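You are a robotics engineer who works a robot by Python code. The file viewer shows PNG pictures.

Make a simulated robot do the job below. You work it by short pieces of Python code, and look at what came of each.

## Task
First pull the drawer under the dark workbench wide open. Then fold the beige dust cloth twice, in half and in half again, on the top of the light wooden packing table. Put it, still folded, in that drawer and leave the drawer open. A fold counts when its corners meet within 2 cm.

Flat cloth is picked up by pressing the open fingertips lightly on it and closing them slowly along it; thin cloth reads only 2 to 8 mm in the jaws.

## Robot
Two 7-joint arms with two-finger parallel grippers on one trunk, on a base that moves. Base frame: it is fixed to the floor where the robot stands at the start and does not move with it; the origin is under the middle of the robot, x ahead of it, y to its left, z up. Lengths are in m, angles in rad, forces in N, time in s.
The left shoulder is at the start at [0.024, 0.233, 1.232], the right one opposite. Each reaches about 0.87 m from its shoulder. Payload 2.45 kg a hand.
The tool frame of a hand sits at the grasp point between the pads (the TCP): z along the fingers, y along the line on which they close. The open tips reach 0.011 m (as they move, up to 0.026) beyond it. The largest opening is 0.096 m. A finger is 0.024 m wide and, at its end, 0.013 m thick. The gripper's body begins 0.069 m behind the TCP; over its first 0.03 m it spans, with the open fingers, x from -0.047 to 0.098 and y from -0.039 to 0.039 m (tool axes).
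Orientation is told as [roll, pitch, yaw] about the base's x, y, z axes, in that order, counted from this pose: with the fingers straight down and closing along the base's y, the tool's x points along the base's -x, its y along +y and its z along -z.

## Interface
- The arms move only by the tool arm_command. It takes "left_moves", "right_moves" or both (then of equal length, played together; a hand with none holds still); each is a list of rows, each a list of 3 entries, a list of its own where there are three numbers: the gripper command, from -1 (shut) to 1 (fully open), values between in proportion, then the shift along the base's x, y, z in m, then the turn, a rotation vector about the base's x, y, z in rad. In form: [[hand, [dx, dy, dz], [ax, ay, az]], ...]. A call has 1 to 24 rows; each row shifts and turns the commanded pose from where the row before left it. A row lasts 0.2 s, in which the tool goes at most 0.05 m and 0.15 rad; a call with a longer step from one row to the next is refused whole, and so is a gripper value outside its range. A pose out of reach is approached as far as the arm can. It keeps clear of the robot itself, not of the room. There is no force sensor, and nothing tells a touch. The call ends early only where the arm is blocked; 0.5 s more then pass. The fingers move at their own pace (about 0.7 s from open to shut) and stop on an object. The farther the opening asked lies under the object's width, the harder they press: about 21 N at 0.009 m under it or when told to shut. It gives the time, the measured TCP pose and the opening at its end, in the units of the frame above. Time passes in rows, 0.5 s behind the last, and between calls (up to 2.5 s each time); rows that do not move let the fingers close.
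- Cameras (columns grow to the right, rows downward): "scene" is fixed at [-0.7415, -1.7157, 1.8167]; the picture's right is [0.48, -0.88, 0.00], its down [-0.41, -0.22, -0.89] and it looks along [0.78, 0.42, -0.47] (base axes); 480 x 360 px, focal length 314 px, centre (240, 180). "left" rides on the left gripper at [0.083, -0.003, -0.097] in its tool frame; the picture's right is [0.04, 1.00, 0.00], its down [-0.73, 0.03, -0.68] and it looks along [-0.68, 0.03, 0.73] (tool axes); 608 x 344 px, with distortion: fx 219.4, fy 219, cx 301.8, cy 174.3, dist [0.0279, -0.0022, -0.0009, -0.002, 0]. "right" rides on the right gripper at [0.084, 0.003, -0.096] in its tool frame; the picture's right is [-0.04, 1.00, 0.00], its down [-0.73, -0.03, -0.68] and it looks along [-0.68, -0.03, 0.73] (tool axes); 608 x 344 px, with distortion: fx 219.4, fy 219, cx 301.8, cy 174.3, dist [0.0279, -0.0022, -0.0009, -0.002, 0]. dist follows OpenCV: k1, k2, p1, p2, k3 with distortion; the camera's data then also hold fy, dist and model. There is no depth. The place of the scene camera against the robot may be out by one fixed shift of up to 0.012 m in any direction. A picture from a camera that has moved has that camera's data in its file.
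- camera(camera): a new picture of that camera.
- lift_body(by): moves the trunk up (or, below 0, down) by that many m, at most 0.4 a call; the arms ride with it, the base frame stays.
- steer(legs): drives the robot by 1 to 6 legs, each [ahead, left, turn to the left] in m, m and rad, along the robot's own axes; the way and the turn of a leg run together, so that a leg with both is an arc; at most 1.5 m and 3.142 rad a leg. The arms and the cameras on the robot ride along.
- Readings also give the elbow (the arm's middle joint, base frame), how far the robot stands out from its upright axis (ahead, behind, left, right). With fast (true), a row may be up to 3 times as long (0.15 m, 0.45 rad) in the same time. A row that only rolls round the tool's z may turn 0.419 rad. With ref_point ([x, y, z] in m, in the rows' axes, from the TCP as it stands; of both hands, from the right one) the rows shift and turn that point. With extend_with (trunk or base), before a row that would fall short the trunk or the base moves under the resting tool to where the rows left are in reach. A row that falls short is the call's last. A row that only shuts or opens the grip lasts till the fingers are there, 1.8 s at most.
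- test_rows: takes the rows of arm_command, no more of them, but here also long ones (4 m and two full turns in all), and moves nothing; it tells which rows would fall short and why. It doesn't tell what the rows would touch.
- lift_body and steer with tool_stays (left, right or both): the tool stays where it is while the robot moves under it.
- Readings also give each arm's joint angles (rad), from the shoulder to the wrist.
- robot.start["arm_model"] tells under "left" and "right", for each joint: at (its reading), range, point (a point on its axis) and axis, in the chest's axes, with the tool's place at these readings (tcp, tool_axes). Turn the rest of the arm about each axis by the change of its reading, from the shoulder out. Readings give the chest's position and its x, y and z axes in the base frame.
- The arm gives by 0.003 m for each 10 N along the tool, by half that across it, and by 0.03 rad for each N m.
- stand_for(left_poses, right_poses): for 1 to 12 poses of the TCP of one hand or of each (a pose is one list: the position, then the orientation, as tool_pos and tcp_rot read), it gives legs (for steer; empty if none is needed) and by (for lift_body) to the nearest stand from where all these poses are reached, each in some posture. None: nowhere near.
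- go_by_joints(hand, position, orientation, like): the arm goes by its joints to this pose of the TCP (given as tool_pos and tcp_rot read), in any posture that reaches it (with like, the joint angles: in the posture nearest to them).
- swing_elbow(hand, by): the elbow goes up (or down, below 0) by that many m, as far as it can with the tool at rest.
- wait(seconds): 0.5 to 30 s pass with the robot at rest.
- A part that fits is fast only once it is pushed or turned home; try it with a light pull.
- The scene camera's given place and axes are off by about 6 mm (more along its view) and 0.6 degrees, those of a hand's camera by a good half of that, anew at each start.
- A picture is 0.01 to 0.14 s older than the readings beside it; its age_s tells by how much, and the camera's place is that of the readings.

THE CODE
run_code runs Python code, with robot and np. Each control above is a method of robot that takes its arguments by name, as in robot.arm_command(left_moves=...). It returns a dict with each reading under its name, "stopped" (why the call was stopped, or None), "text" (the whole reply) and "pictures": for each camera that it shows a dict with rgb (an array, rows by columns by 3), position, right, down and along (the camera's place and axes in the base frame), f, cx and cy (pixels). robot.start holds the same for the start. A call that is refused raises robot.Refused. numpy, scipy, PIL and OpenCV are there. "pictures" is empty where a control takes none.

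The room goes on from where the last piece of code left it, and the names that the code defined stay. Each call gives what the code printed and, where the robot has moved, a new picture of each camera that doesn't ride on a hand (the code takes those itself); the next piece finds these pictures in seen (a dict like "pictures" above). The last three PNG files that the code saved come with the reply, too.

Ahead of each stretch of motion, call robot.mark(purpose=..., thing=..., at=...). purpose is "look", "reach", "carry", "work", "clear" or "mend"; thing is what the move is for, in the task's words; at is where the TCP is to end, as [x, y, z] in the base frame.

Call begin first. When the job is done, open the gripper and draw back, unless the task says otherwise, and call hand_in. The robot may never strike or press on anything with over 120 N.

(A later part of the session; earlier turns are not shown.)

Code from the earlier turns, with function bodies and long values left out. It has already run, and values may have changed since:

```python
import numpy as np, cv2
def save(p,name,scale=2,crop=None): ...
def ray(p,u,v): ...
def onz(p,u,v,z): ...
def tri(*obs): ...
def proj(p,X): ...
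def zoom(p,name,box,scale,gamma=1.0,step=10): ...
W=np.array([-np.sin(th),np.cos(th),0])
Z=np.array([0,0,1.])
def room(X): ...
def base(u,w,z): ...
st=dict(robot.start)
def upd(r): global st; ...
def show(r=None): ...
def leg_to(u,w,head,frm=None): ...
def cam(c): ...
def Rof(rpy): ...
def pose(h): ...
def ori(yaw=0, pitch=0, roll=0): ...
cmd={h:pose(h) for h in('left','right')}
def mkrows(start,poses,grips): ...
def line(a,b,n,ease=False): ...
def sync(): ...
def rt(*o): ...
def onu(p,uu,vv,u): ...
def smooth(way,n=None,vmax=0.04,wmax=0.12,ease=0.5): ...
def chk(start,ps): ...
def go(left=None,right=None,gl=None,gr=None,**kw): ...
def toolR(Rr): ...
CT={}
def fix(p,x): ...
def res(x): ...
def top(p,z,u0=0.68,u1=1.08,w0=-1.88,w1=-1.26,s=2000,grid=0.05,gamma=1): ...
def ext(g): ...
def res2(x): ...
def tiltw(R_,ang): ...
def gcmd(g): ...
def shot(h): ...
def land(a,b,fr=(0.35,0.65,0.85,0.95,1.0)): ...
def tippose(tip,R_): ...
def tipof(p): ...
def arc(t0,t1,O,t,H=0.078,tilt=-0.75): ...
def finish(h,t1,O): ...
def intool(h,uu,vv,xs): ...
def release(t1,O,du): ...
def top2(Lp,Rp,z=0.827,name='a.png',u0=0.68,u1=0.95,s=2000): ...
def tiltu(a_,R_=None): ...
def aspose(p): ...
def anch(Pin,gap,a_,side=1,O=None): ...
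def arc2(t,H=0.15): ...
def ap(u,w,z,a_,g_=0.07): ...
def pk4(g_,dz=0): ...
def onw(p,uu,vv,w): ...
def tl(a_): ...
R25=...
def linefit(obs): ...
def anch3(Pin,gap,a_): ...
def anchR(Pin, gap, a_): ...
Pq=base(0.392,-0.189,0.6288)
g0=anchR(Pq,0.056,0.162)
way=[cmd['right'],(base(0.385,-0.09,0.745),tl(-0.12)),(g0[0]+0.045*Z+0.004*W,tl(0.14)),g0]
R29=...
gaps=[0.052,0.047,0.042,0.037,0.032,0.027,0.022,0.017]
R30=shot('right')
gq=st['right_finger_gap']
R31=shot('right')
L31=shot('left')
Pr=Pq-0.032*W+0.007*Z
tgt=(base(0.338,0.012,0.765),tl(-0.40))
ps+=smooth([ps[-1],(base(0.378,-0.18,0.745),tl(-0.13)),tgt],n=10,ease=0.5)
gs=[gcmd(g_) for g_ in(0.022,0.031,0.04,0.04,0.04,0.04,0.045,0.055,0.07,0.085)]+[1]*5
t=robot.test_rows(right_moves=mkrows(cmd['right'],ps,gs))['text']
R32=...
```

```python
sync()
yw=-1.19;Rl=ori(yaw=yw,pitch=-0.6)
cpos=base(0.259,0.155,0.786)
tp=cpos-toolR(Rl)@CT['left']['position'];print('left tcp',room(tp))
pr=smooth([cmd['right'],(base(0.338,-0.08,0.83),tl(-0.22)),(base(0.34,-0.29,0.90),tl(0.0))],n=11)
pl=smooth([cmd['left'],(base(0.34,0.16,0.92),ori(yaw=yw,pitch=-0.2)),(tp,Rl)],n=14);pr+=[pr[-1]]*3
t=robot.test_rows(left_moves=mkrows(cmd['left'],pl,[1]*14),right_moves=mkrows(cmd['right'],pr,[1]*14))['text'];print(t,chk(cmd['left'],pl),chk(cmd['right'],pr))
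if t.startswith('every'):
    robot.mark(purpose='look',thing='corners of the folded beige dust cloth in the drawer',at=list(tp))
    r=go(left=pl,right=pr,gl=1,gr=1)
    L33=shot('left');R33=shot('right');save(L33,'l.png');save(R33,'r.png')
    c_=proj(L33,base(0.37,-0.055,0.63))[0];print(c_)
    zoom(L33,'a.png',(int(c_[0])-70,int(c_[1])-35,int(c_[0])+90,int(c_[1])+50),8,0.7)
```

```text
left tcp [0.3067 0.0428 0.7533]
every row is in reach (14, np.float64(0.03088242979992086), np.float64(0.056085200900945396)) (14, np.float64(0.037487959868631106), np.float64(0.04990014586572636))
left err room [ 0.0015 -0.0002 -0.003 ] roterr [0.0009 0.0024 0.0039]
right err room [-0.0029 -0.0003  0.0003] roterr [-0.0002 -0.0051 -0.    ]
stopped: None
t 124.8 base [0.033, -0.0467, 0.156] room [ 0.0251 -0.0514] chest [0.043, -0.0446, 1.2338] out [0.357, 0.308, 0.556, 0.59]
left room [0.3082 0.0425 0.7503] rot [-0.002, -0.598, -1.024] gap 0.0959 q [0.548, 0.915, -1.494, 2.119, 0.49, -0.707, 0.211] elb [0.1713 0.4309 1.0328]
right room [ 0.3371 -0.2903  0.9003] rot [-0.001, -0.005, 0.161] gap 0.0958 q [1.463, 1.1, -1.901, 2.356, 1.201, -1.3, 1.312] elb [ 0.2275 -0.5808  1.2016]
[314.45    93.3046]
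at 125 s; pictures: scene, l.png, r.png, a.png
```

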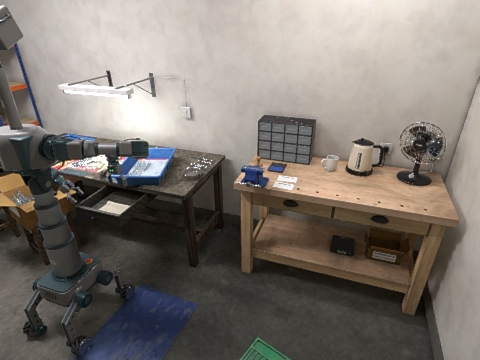

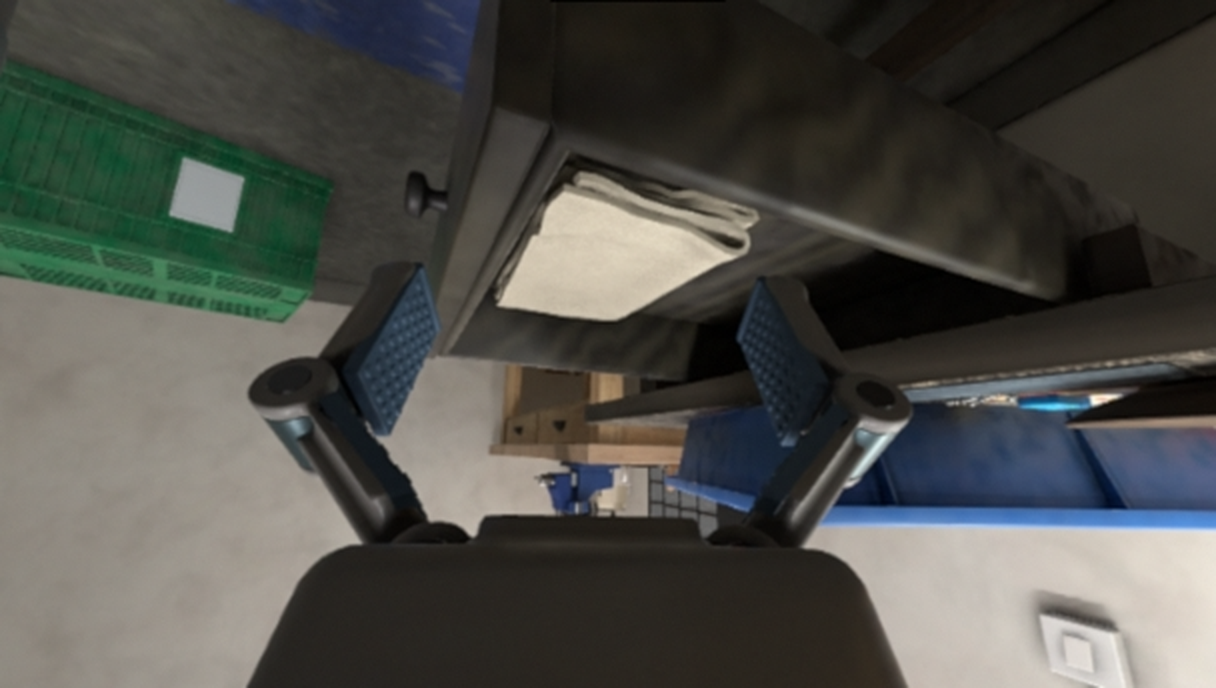

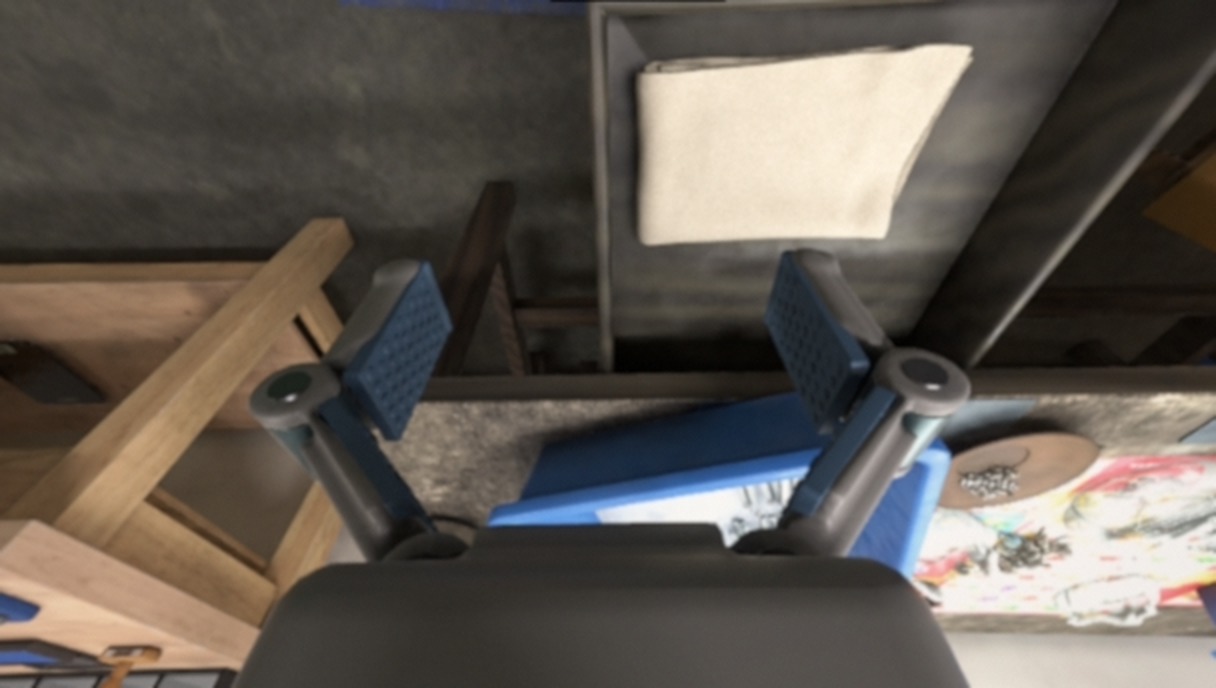

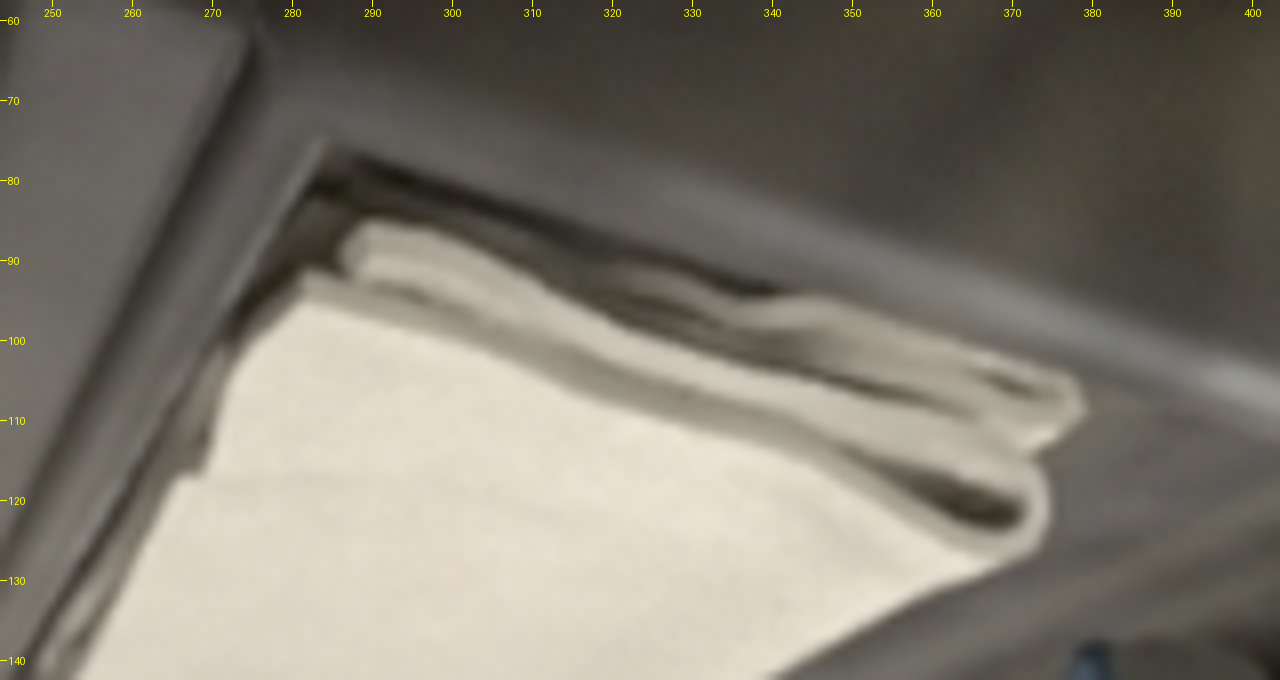

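```python
fr=[np.asarray(cam('left')['rgb']).astype(float) for _ in range(8)]
Lm=dict(L33);Lm['rgb']=np.mean(fr,0)
def enh(p,box,sc,lo,hi,name):
    a=np.clip((np.asarray(p['rgb'],float)-lo)/(hi-lo),0,1)*255
    q=dict(p);q['rgb']=a;zoom(q,name,box,sc,0.8,step=5)
enh(Lm,(262,68,342,122),16,5,110,'a.png')
print('4',rt((R32,289,61),(L33,281,94.5)),rt((R32,289,61),(L33,281,94.5),(R33,486,23.5)))
print('3',rt((R32,298.5,67.5),(L33,287.5,89)))
print('upper crease end',rt((R32,292,165.5),(L33,373,122)),'lower',rt((R32,302,160),(L33,377.5,108)))
show()
```

```text
4 (array([ 0.3273, -0.0492,  0.6477]), [0.0007, 0.0007]) (array([ 0.3287, -0.0517,  0.645 ]), [0.0011, 0.0014, 0.0009])
3 (array([ 0.3323, -0.0412,  0.6447]), [0.0014, 0.0014])
upper crease end (array([ 0.4596, -0.056 ,  0.6466]), [0.0, 0.0]) lower (array([ 0.4615, -0.0486,  0.6291]), [0.0002, 0.0002])
t 124.8 base [0.033, -0.0467, 0.156] room [ 0.0251 -0.0514] chest [0.043, -0.0446, 1.2338] out [0.357, 0.308, 0.556, 0.59]
left room [0.3082 0.0425 0.7503] rot [-0.002, -0.598, -1.024] gap 0.0959 q [0.548, 0.915, -1.494, 2.119, 0.49, -0.707, 0.211] elb [0.1713 0.4309 1.0328]
right room [ 0.3371 -0.2903  0.9003] rot [-0.001, -0.005, 0.161] gap 0.0958 q [1.463, 1.1, -1.901, 2.356, 1.201, -1.3, 1.312] elb [ 0.2275 -0.5808  1.2016]
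at 125 s; pictures: a.png
```

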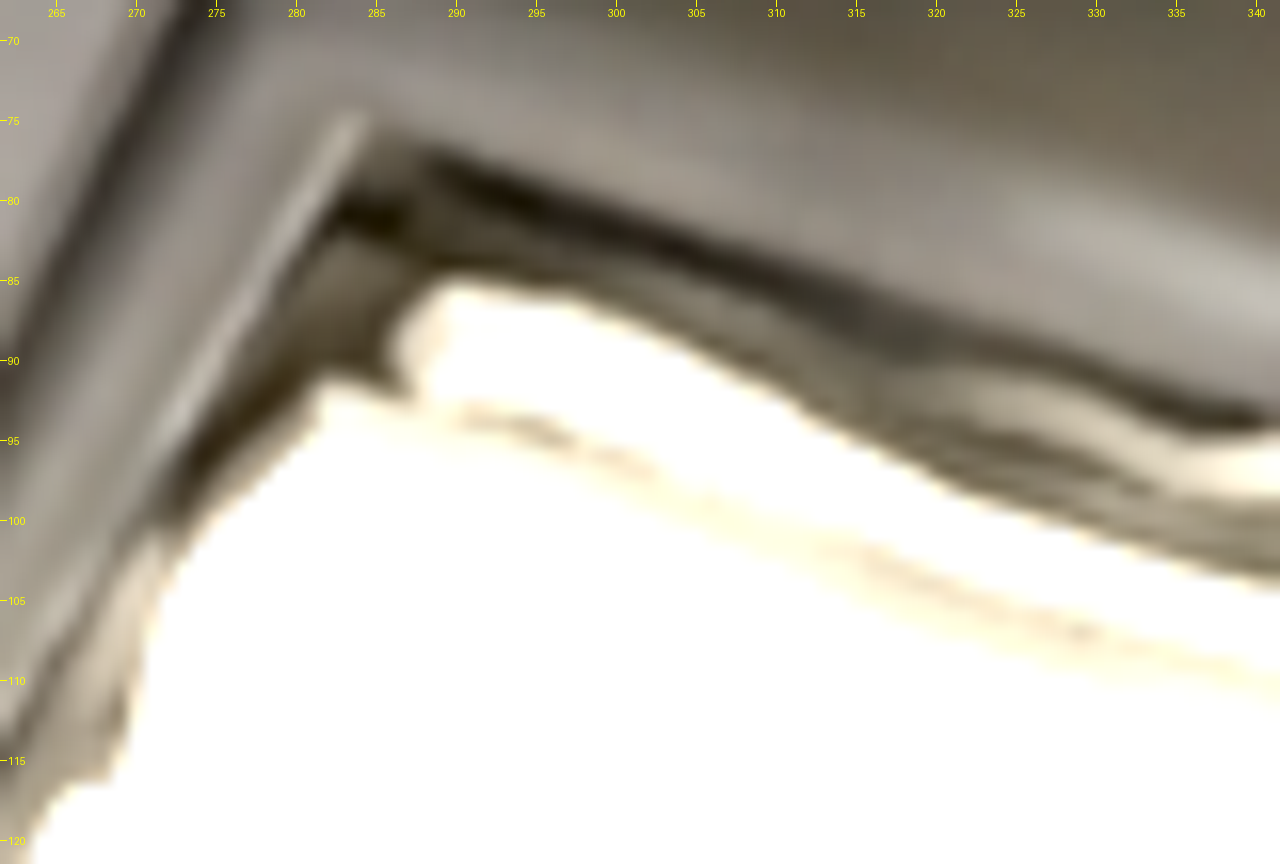

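```python
X1=room(onz(L33,287.5,81,0.623));X2=room(onz(L33,282.5,84,0.6265))
X4=rt((R32,289.5,60.5),(L33,281.3,93),(R33,486,23.5));X3=rt((R32,299,66.5),(L33,288.5,87.5))
print(X1,X2,X3,X4)
Xs=[X1,X2,X3[0],X4[0]]
for i in range(4):
    for j in range(i): d=Xs[i]-Xs[j];print(j+1,i+1,'3D',round(float(np.linalg.norm(d)),4),'flat',round(float(np.linalg.norm(d[:2])),4))
print('valley',rt((R32,237,54),(L33,266,117)),'hump',rt((R32,246,57),(L33,269,115)))
for q in[(300,85),(315,90),(327,92),(337,97),(345,96)]: print(room(onz(L33,*q,0.623)))
zoom(R33,'a.png',(400,5,500,130),9,1.6,step=5)
```

```text
[ 0.3361 -0.057   0.623 ] [ 0.3312 -0.06    0.6265] (array([ 0.3329, -0.0418,  0.6421]), [0.0008, 0.0008]) (array([ 0.3287, -0.0512,  0.6439]), [0.0006, 0.0012, 0.0011])
1 2 3D 0.0067 flat 0.0057
1 3 3D 0.0246 flat 0.0155
2 3 3D 0.0241 flat 0.0183
1 4 3D 0.0229 flat 0.0093
2 4 3D 0.0197 flat 0.0092
3 4 3D 0.0105 flat 0.0103
valley (array([ 0.3263, -0.1071,  0.6472]), [0.0005, 0.0005]) hump (array([ 0.3271, -0.0948,  0.65  ]), [0.0006, 0.0006])
[ 0.3519 -0.0573  0.623 ]
[ 0.3723 -0.0581  0.623 ]
[ 0.3875 -0.0551  0.623 ]
[ 0.4045 -0.0588  0.623 ]
[ 0.4123 -0.0524  0.623 ]
at 125 s; pictures: a.png
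```

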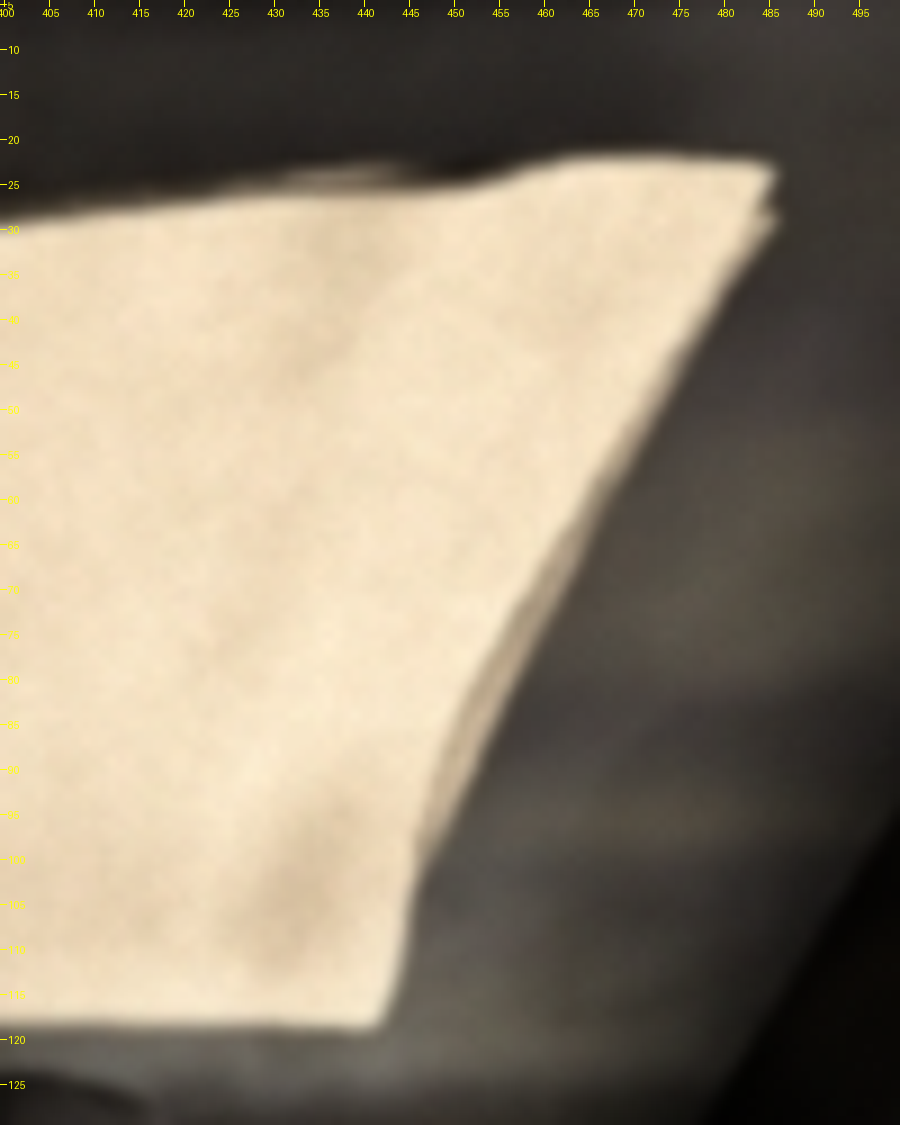

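```python
def tp3(u,w,z,a_=-0.06): return tippose(base(u,w,z),tl(a_))
ap_=smooth([cmd['right'],tp3(0.342,-0.13,0.745,-0.03),tp3(0.341,-0.046,0.662)],n=11,ease=0.6)
pat=[tp3(0.341,-0.046,0.651),tp3(0.341,-0.048,0.644),tp3(0.341,-0.052,0.638),tp3(0.341,-0.056,0.633),tp3(0.341,-0.058,0.6305),tp3(0.341,-0.0583,0.630),tp3(0.341,-0.0585,0.6305),tp3(0.341,-0.0585,0.636),tp3(0.341,-0.0585,0.647),tp3(0.341,-0.060,0.664),tp3(0.341,-0.066,0.685),tp3(0.341,-0.072,0.697)]
ps=ap_+pat;gs=list(np.linspace(0.7,-1,6))+[-1]*(len(ps)-6)
lg=list(np.linspace(0.8,-0.3,5))+[-0.3]*(len(ps)-5)
t=robot.test_rows(right_moves=mkrows(cmd['right'],ps,gs),left_moves=mkrows(cmd['left'],[cmd['left']]*len(ps),lg))['text'];print(t,chk(cmd['right'],ps))
if t.startswith('every'):
    robot.mark(purpose='mend',thing='press the corners of the folded beige dust cloth together',at=list(pat[5][0]))
    r=go(right=ps,gr=gs,left=[cmd['left']]*len(ps),gl=lg)
    L34=shot('left');R34=shot('right');save(R34,'r.png');enh(L34,(262,68,342,122),16,5,130,'a.png');zoom(L34,'b.png',(244,58,404,143),8,0.7)
```

```text
every row is in reach (23, np.float64(0.038317366971560456), np.float64(0.007968021735083253))
left err room [ 0.0014 -0.0001 -0.0028] roterr [ 0.0034 -0.0037  0.0044]
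right err room [-0.002  -0.0032 -0.0009] roterr [ 0.0013 -0.0018 -0.003 ]
stopped: None
t 130.0 base [0.033, -0.0468, 0.156] room [ 0.0251 -0.0515] chest [0.0419, -0.0403, 1.232] out [0.394, 0.307, 0.558, 0.363]
left room [0.308  0.0427 0.7505] rot [0.006, -0.599, -1.028] gap 0.0336 q [0.543, 0.913, -1.491, 2.124, 0.476, -0.712, 0.216] elb [0.1735 0.4309 1.0314]
right room [ 0.339  -0.0737  0.7211] rot [-0.059, -0.002, 0.158] gap 0.0 q [1.086, 0.283, -1.95, 1.744, 0.96, -1.251, 1.672] elb [ 0.3372 -0.3592  1.0596]
at 130 s; pictures: scene, r.png, a.png, b.png
```

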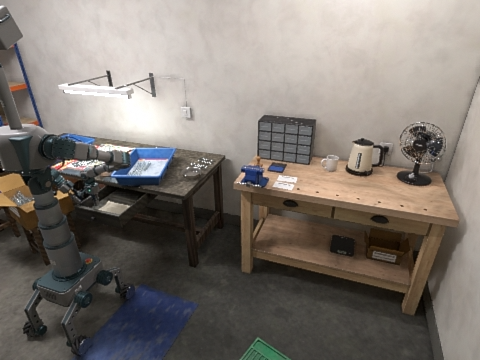

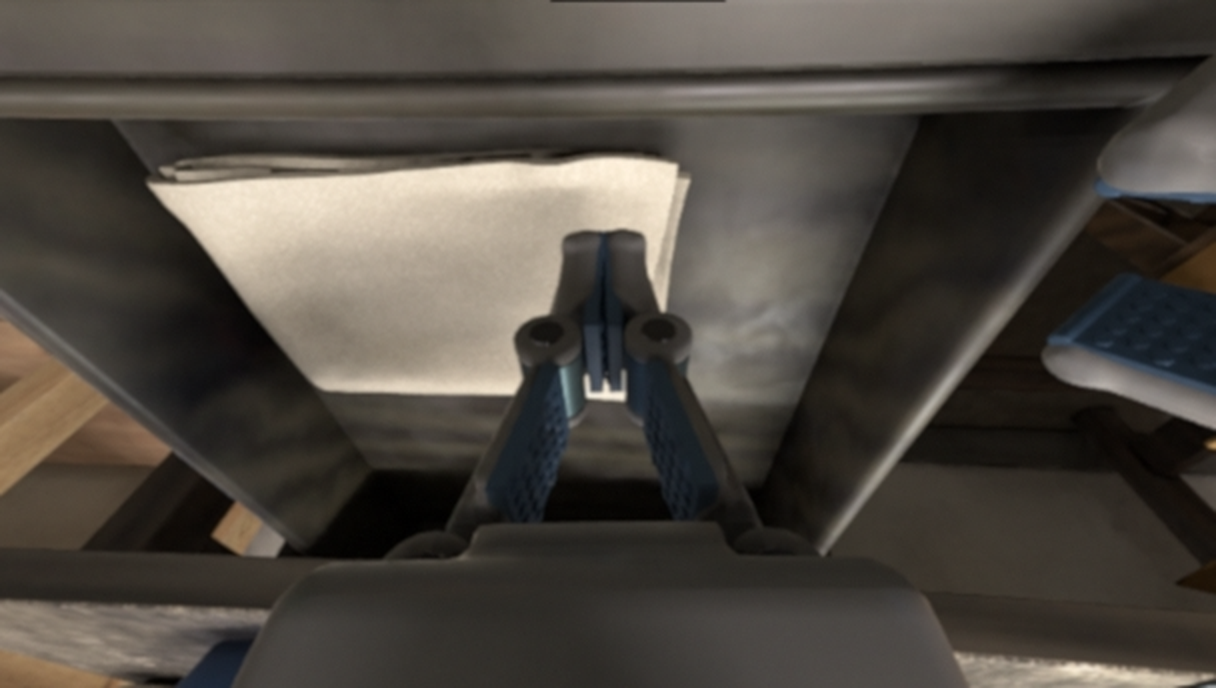

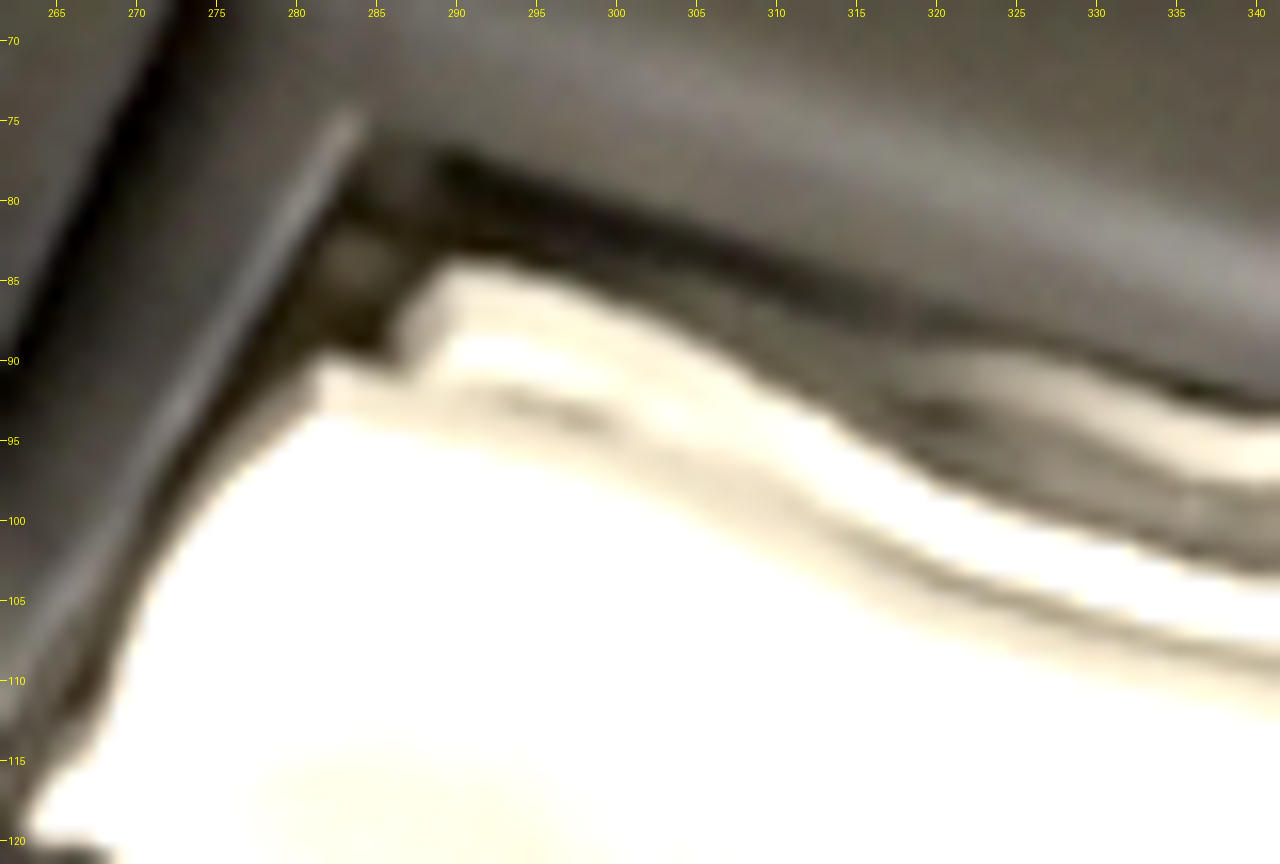

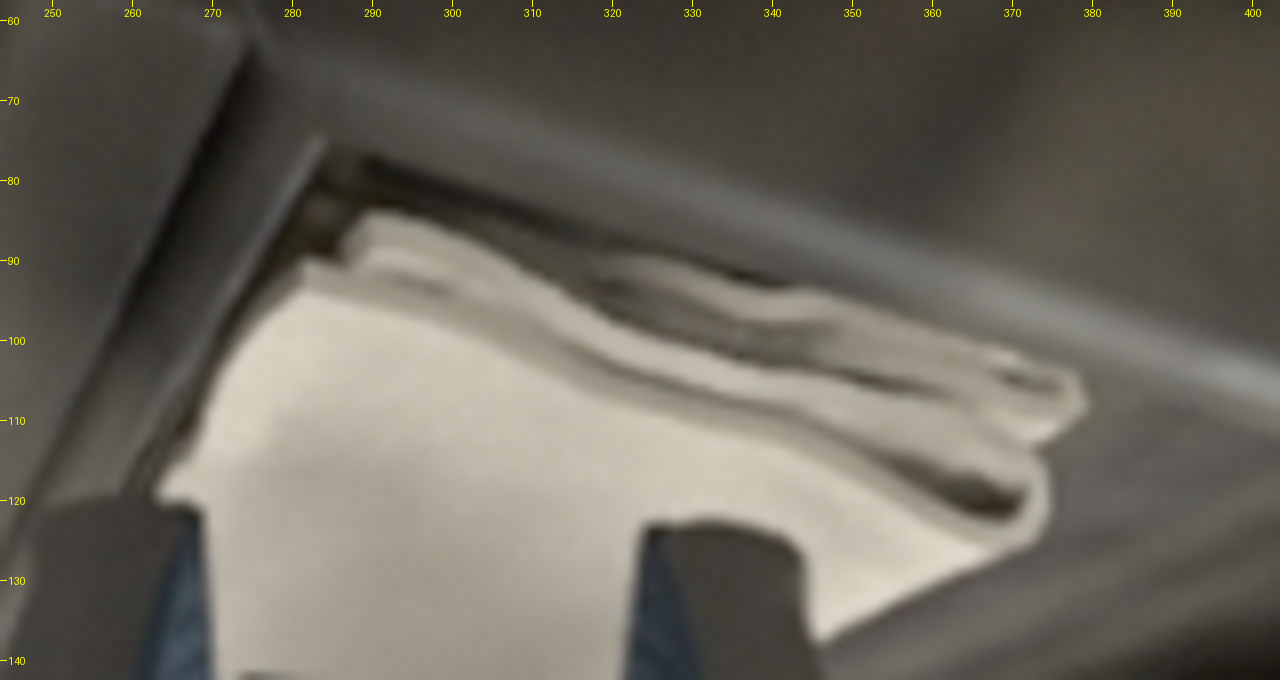

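```python
zoom(R34,'a.png',(220,60,360,130),9,0.7,step=5)
X4=rt((R34,338.5,82),(L34,281.5,92));X3=rt((R34,345,89),(L34,289,87))
print(X3,X4)
X1=room(onz(L34,287.5,80.5,0.623));X2=room(onz(L34,282.5,83.5,0.6265));print(X1,X2)
print('proj of lower corners in R34',proj(R34,[base(*X1),base(*X2)]))
Xs=[X1,X2,X3[0],X4[0]]
for i in range(4):
    for j in range(i): d=Xs[i]-Xs[j];print(j+1,i+1,'3D',round(float(np.linalg.norm(d)),4),'flat',round(float(np.linalg.norm(d[:2])),4))
print('left floor junction in R34',onw(R34,457,60,0.043),onw(R34,385,237,0.043),'right',onw(R34,57,62,-0.297),onw(R34,184,234,-0.297))
print(linefit([(R34,457,60),(R34,385,237),(R33,556,2),(R33,458,164),(R25,579,2),(R25,466,169)]))
print(linefit([(R34,57,62),(R34,184,234),(R29,117,2),(R29,192,155),(R32,132,26)]))
```

```text
(array([ 0.3346, -0.045 ,  0.6392]), [0.0018, 0.0018]) (array([ 0.3279, -0.0508,  0.6435]), [0.0015, 0.0015])
[ 0.3348 -0.0558  0.623 ] [ 0.3299 -0.0588  0.6265]
proj of lower corners in R34 [[330.3094  79.0173]
 [327.0577  74.4627]]
1 2 3D 0.0067 flat 0.0057
1 3 3D 0.0194 flat 0.0108
2 3 3D 0.0193 flat 0.0145
1 4 3D 0.0222 flat 0.0085
2 4 3D 0.0189 flat 0.0082
3 4 3D 0.0099 flat 0.0089
left floor junction in R34 [0.3257 0.043  0.6152] [0.5834 0.043  0.6192] right [ 0.3236 -0.297   0.6097] [ 0.6001 -0.297   0.615 ]
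(array([0.0373, 0.6272]), array([-0.0009,  0.001 , -0.0013,  0.0006,  0.0007, -0.0002]))
(array([-0.2874,  0.6188]), array([ 0.0006, -0.0033,  0.0005,  0.    ,  0.0022]))
at 130 s; pictures: a.png
```

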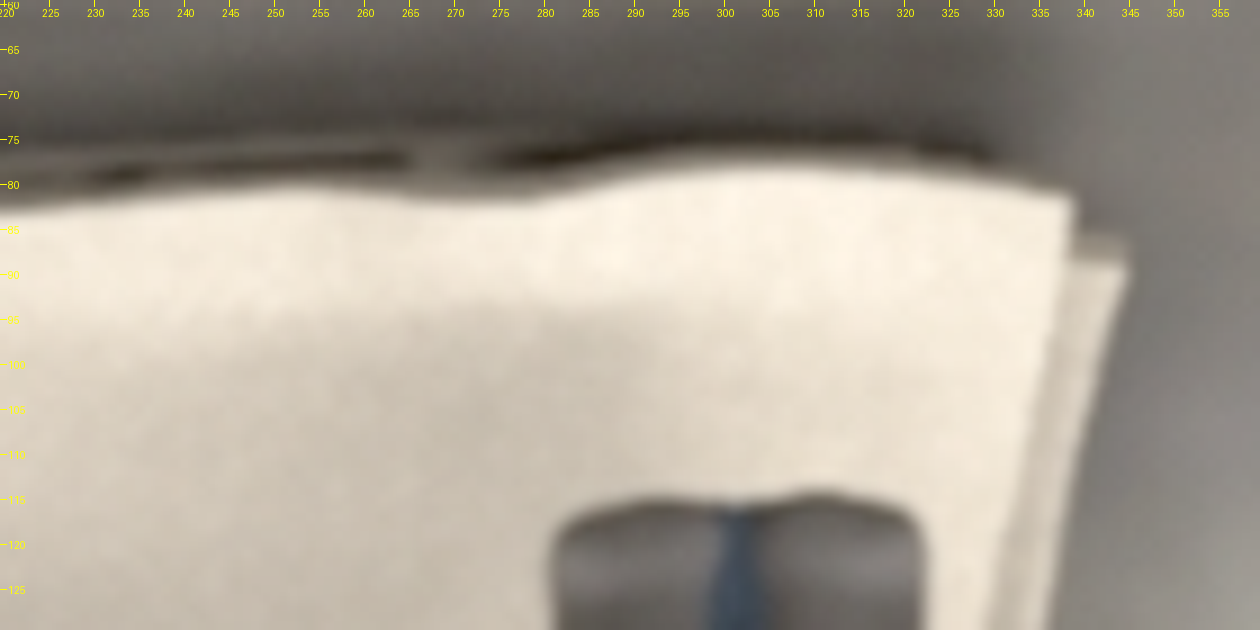

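```python
fr=[np.asarray(cam('right')['rgb']).astype(float) for _ in range(4)]
Rm=dict(R34);Rm['rgb']=np.mean(fr,0)
enh(Rm,(225,62,355,100),10,15,150,'a.png')
enh(R32,(200,42,310,80),12,15,150,'b.png')
enh(R34,(70,65,230,110),8,15,220,'l.png')
for x in(252,268,280,305): print(x,room(onz(R34,x,79,0.635)))
```

```text
252 [ 0.3294 -0.1182  0.635 ]
268 [ 0.3296 -0.1054  0.635 ]
280 [ 0.3297 -0.0958  0.635 ]
305 [ 0.33   -0.0761  0.635 ]
at 130 s; pictures: a.png, b.png, l.png
```

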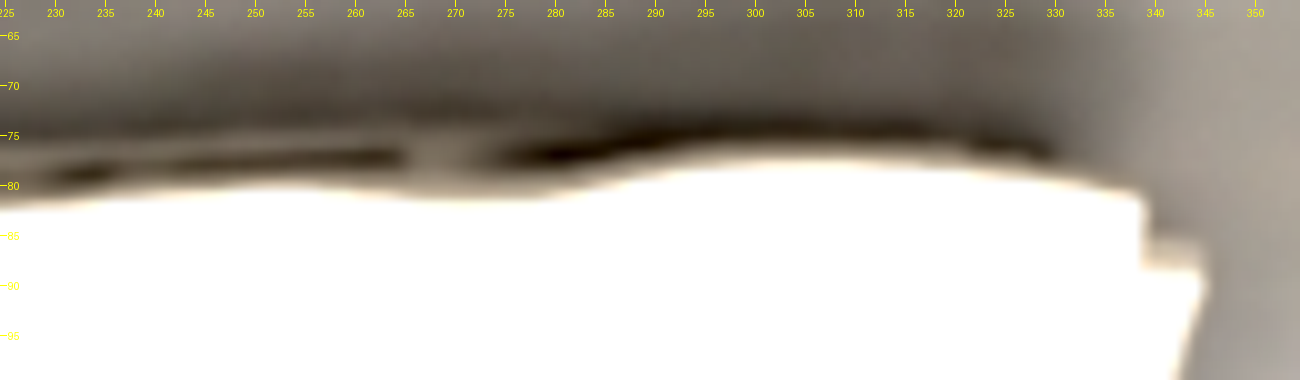

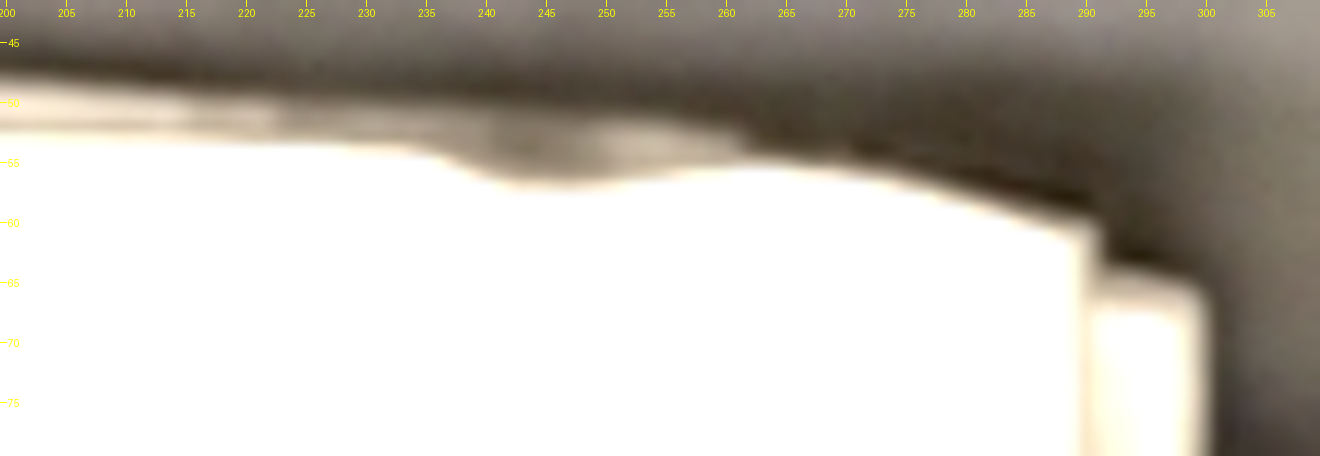

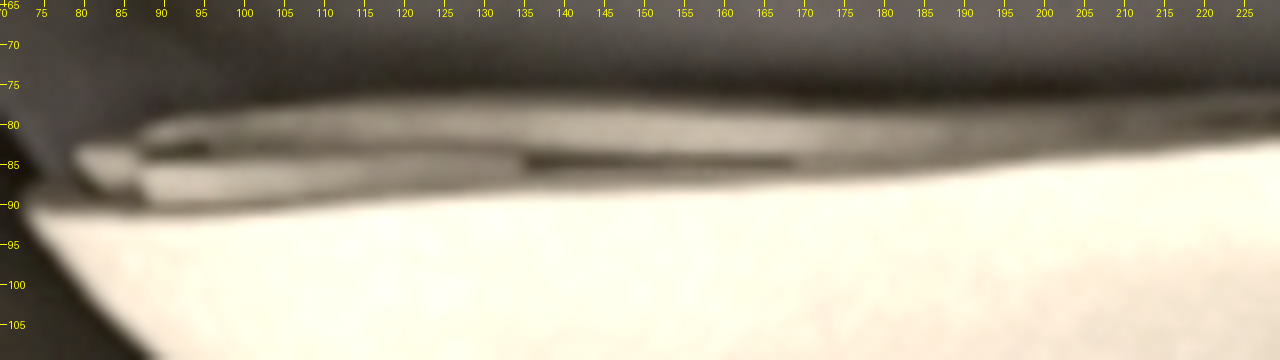

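```python
enh(Rm,(280,64,352,96),18,15,95,'a.png')
enh(L34,(268,72,312,102),28,10,75,'b.png')
enh(Lm,(268,72,312,102),28,10,90,'l.png')
print(rt((R34,329.5,77),(L34,287.5,80.5)),rt((R34,320,75),(L34,282.5,83.5)),rt((R34,327,76),(L34,282.5,83.5)))
```

```text
(array([ 0.3342, -0.0564,  0.6223]), [0.0008, 0.0008]) (array([ 0.3317, -0.0644,  0.6223]), [0.0, 0.0]) (array([ 0.3304, -0.0588,  0.6266]), [0.0006, 0.0006])
at 130 s; pictures: a.png, b.png, l.png
```

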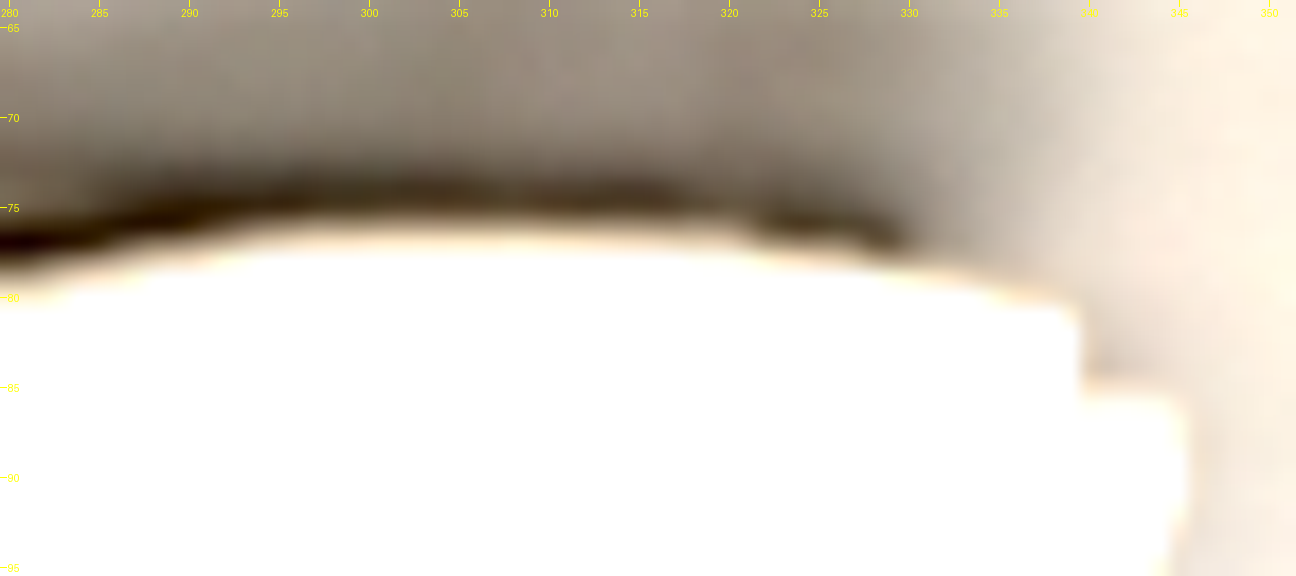

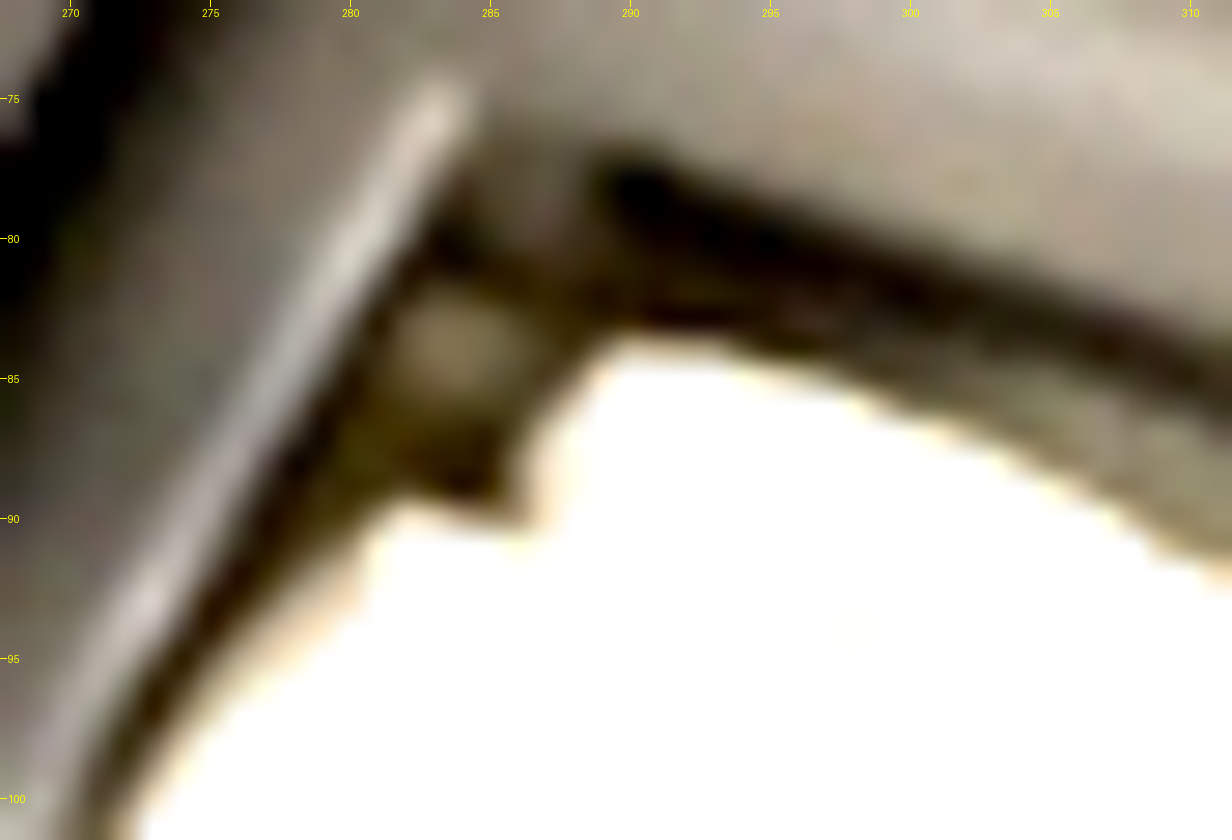

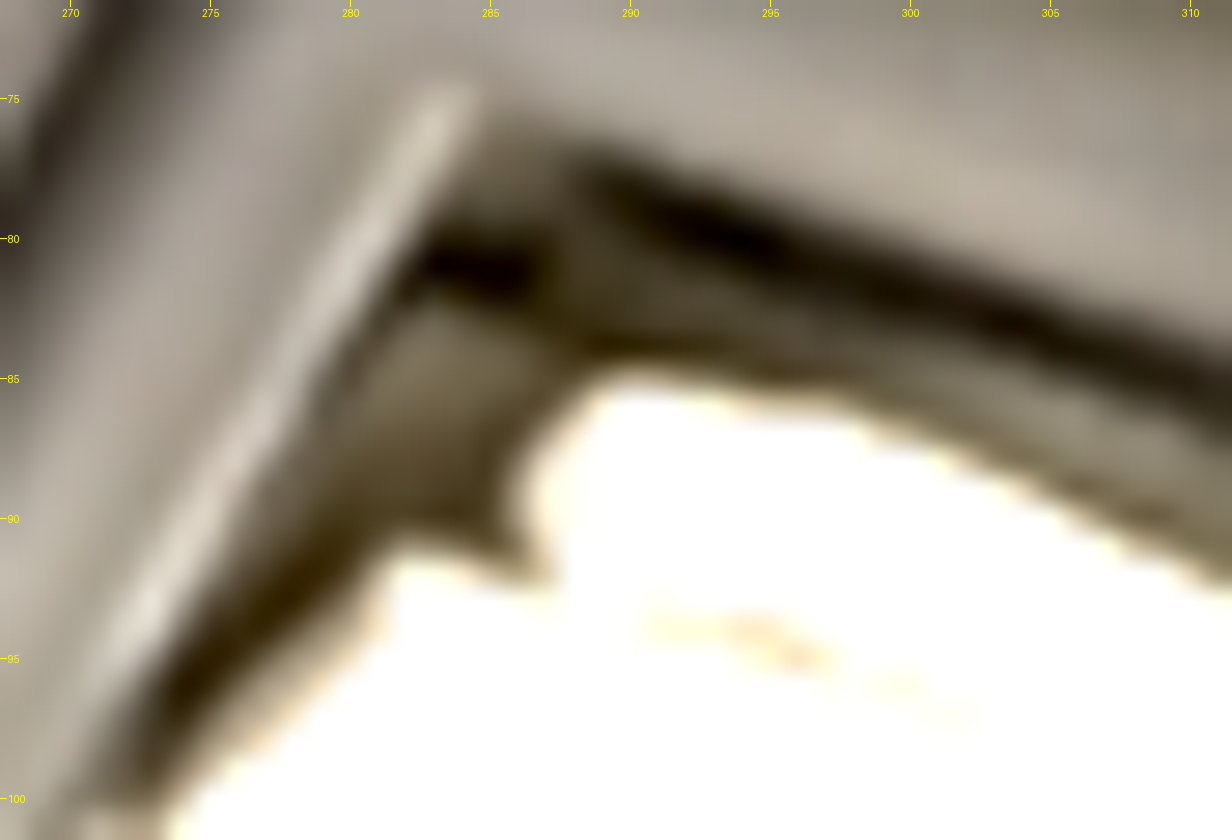

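```python
def dab(u,w,dw=-0.002): return [tp3(u,w,0.657,0),tp3(u,w,0.644,0),tp3(u,w,0.635,0),tp3(u,w+dw/2,0.6305,0),tp3(u,w+dw,0.6295,0),tp3(u,w+dw,0.631,0),tp3(u,w+dw,0.641,0),tp3(u,w+dw,0.656,0)]
ps=[tp3(0.352,-0.076,0.688,-0.04),tp3(0.378,-0.084,0.672,-0.02)]+dab(0.39,-0.088)+[tp3(0.366,-0.096,0.664,0)]+dab(0.342,-0.102,-0.003)+[tp3(0.341,-0.095,0.676,-0.02),tp3(0.341,-0.08,0.691,-0.045),tp3(0.341,-0.072,0.697)]
t=robot.test_rows(right_moves=mkrows(cmd['right'],ps,[-1]*24))['text'];print(t,chk(cmd['right'],ps))
if t.startswith('every'):
    robot.mark(purpose='mend',thing='press the kink out of the folded beige dust cloth',at=list(tp3(0.342,-0.105,0.6295,0)[0]))
    r=go(right=ps,gr=-1)
    L35=shot('left');R35=shot('right');enh(L35,(262,68,342,122),16,5,170,'a.png');zoom(L35,'b.png',(244,58,404,143),8,0.7);zoom(R35,'r.png',(220,60,360,130),9,0.6,step=5)
```

```text
every row is in reach (22, np.float64(0.031682271677700415), np.float64(0.025000000000000012))
right err room [-0.0028 -0.0026 -0.002 ] roterr [-0.0021  0.0007 -0.004 ]
stopped: None
t 134.8 base [0.0331, -0.0468, 0.156] room [ 0.0252 -0.0515] chest [0.042, -0.0401, 1.232] out [0.395, 0.307, 0.558, 0.361]
left room [0.3082 0.0429 0.7505] rot [0.006, -0.601, -1.03] gap 0.0336 q [0.543, 0.913, -1.491, 2.124, 0.476, -0.712, 0.216] elb [0.1735 0.4309 1.0314]
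right room [ 0.3382 -0.0731  0.72  ] rot [-0.062, 0.001, 0.157] gap 0.0 q [1.087, 0.278, -1.953, 1.738, 0.967, -1.251, 1.672] elb [ 0.3401 -0.3546  1.0628]
at 135 s; pictures: scene, a.png, b.png, r.png
```

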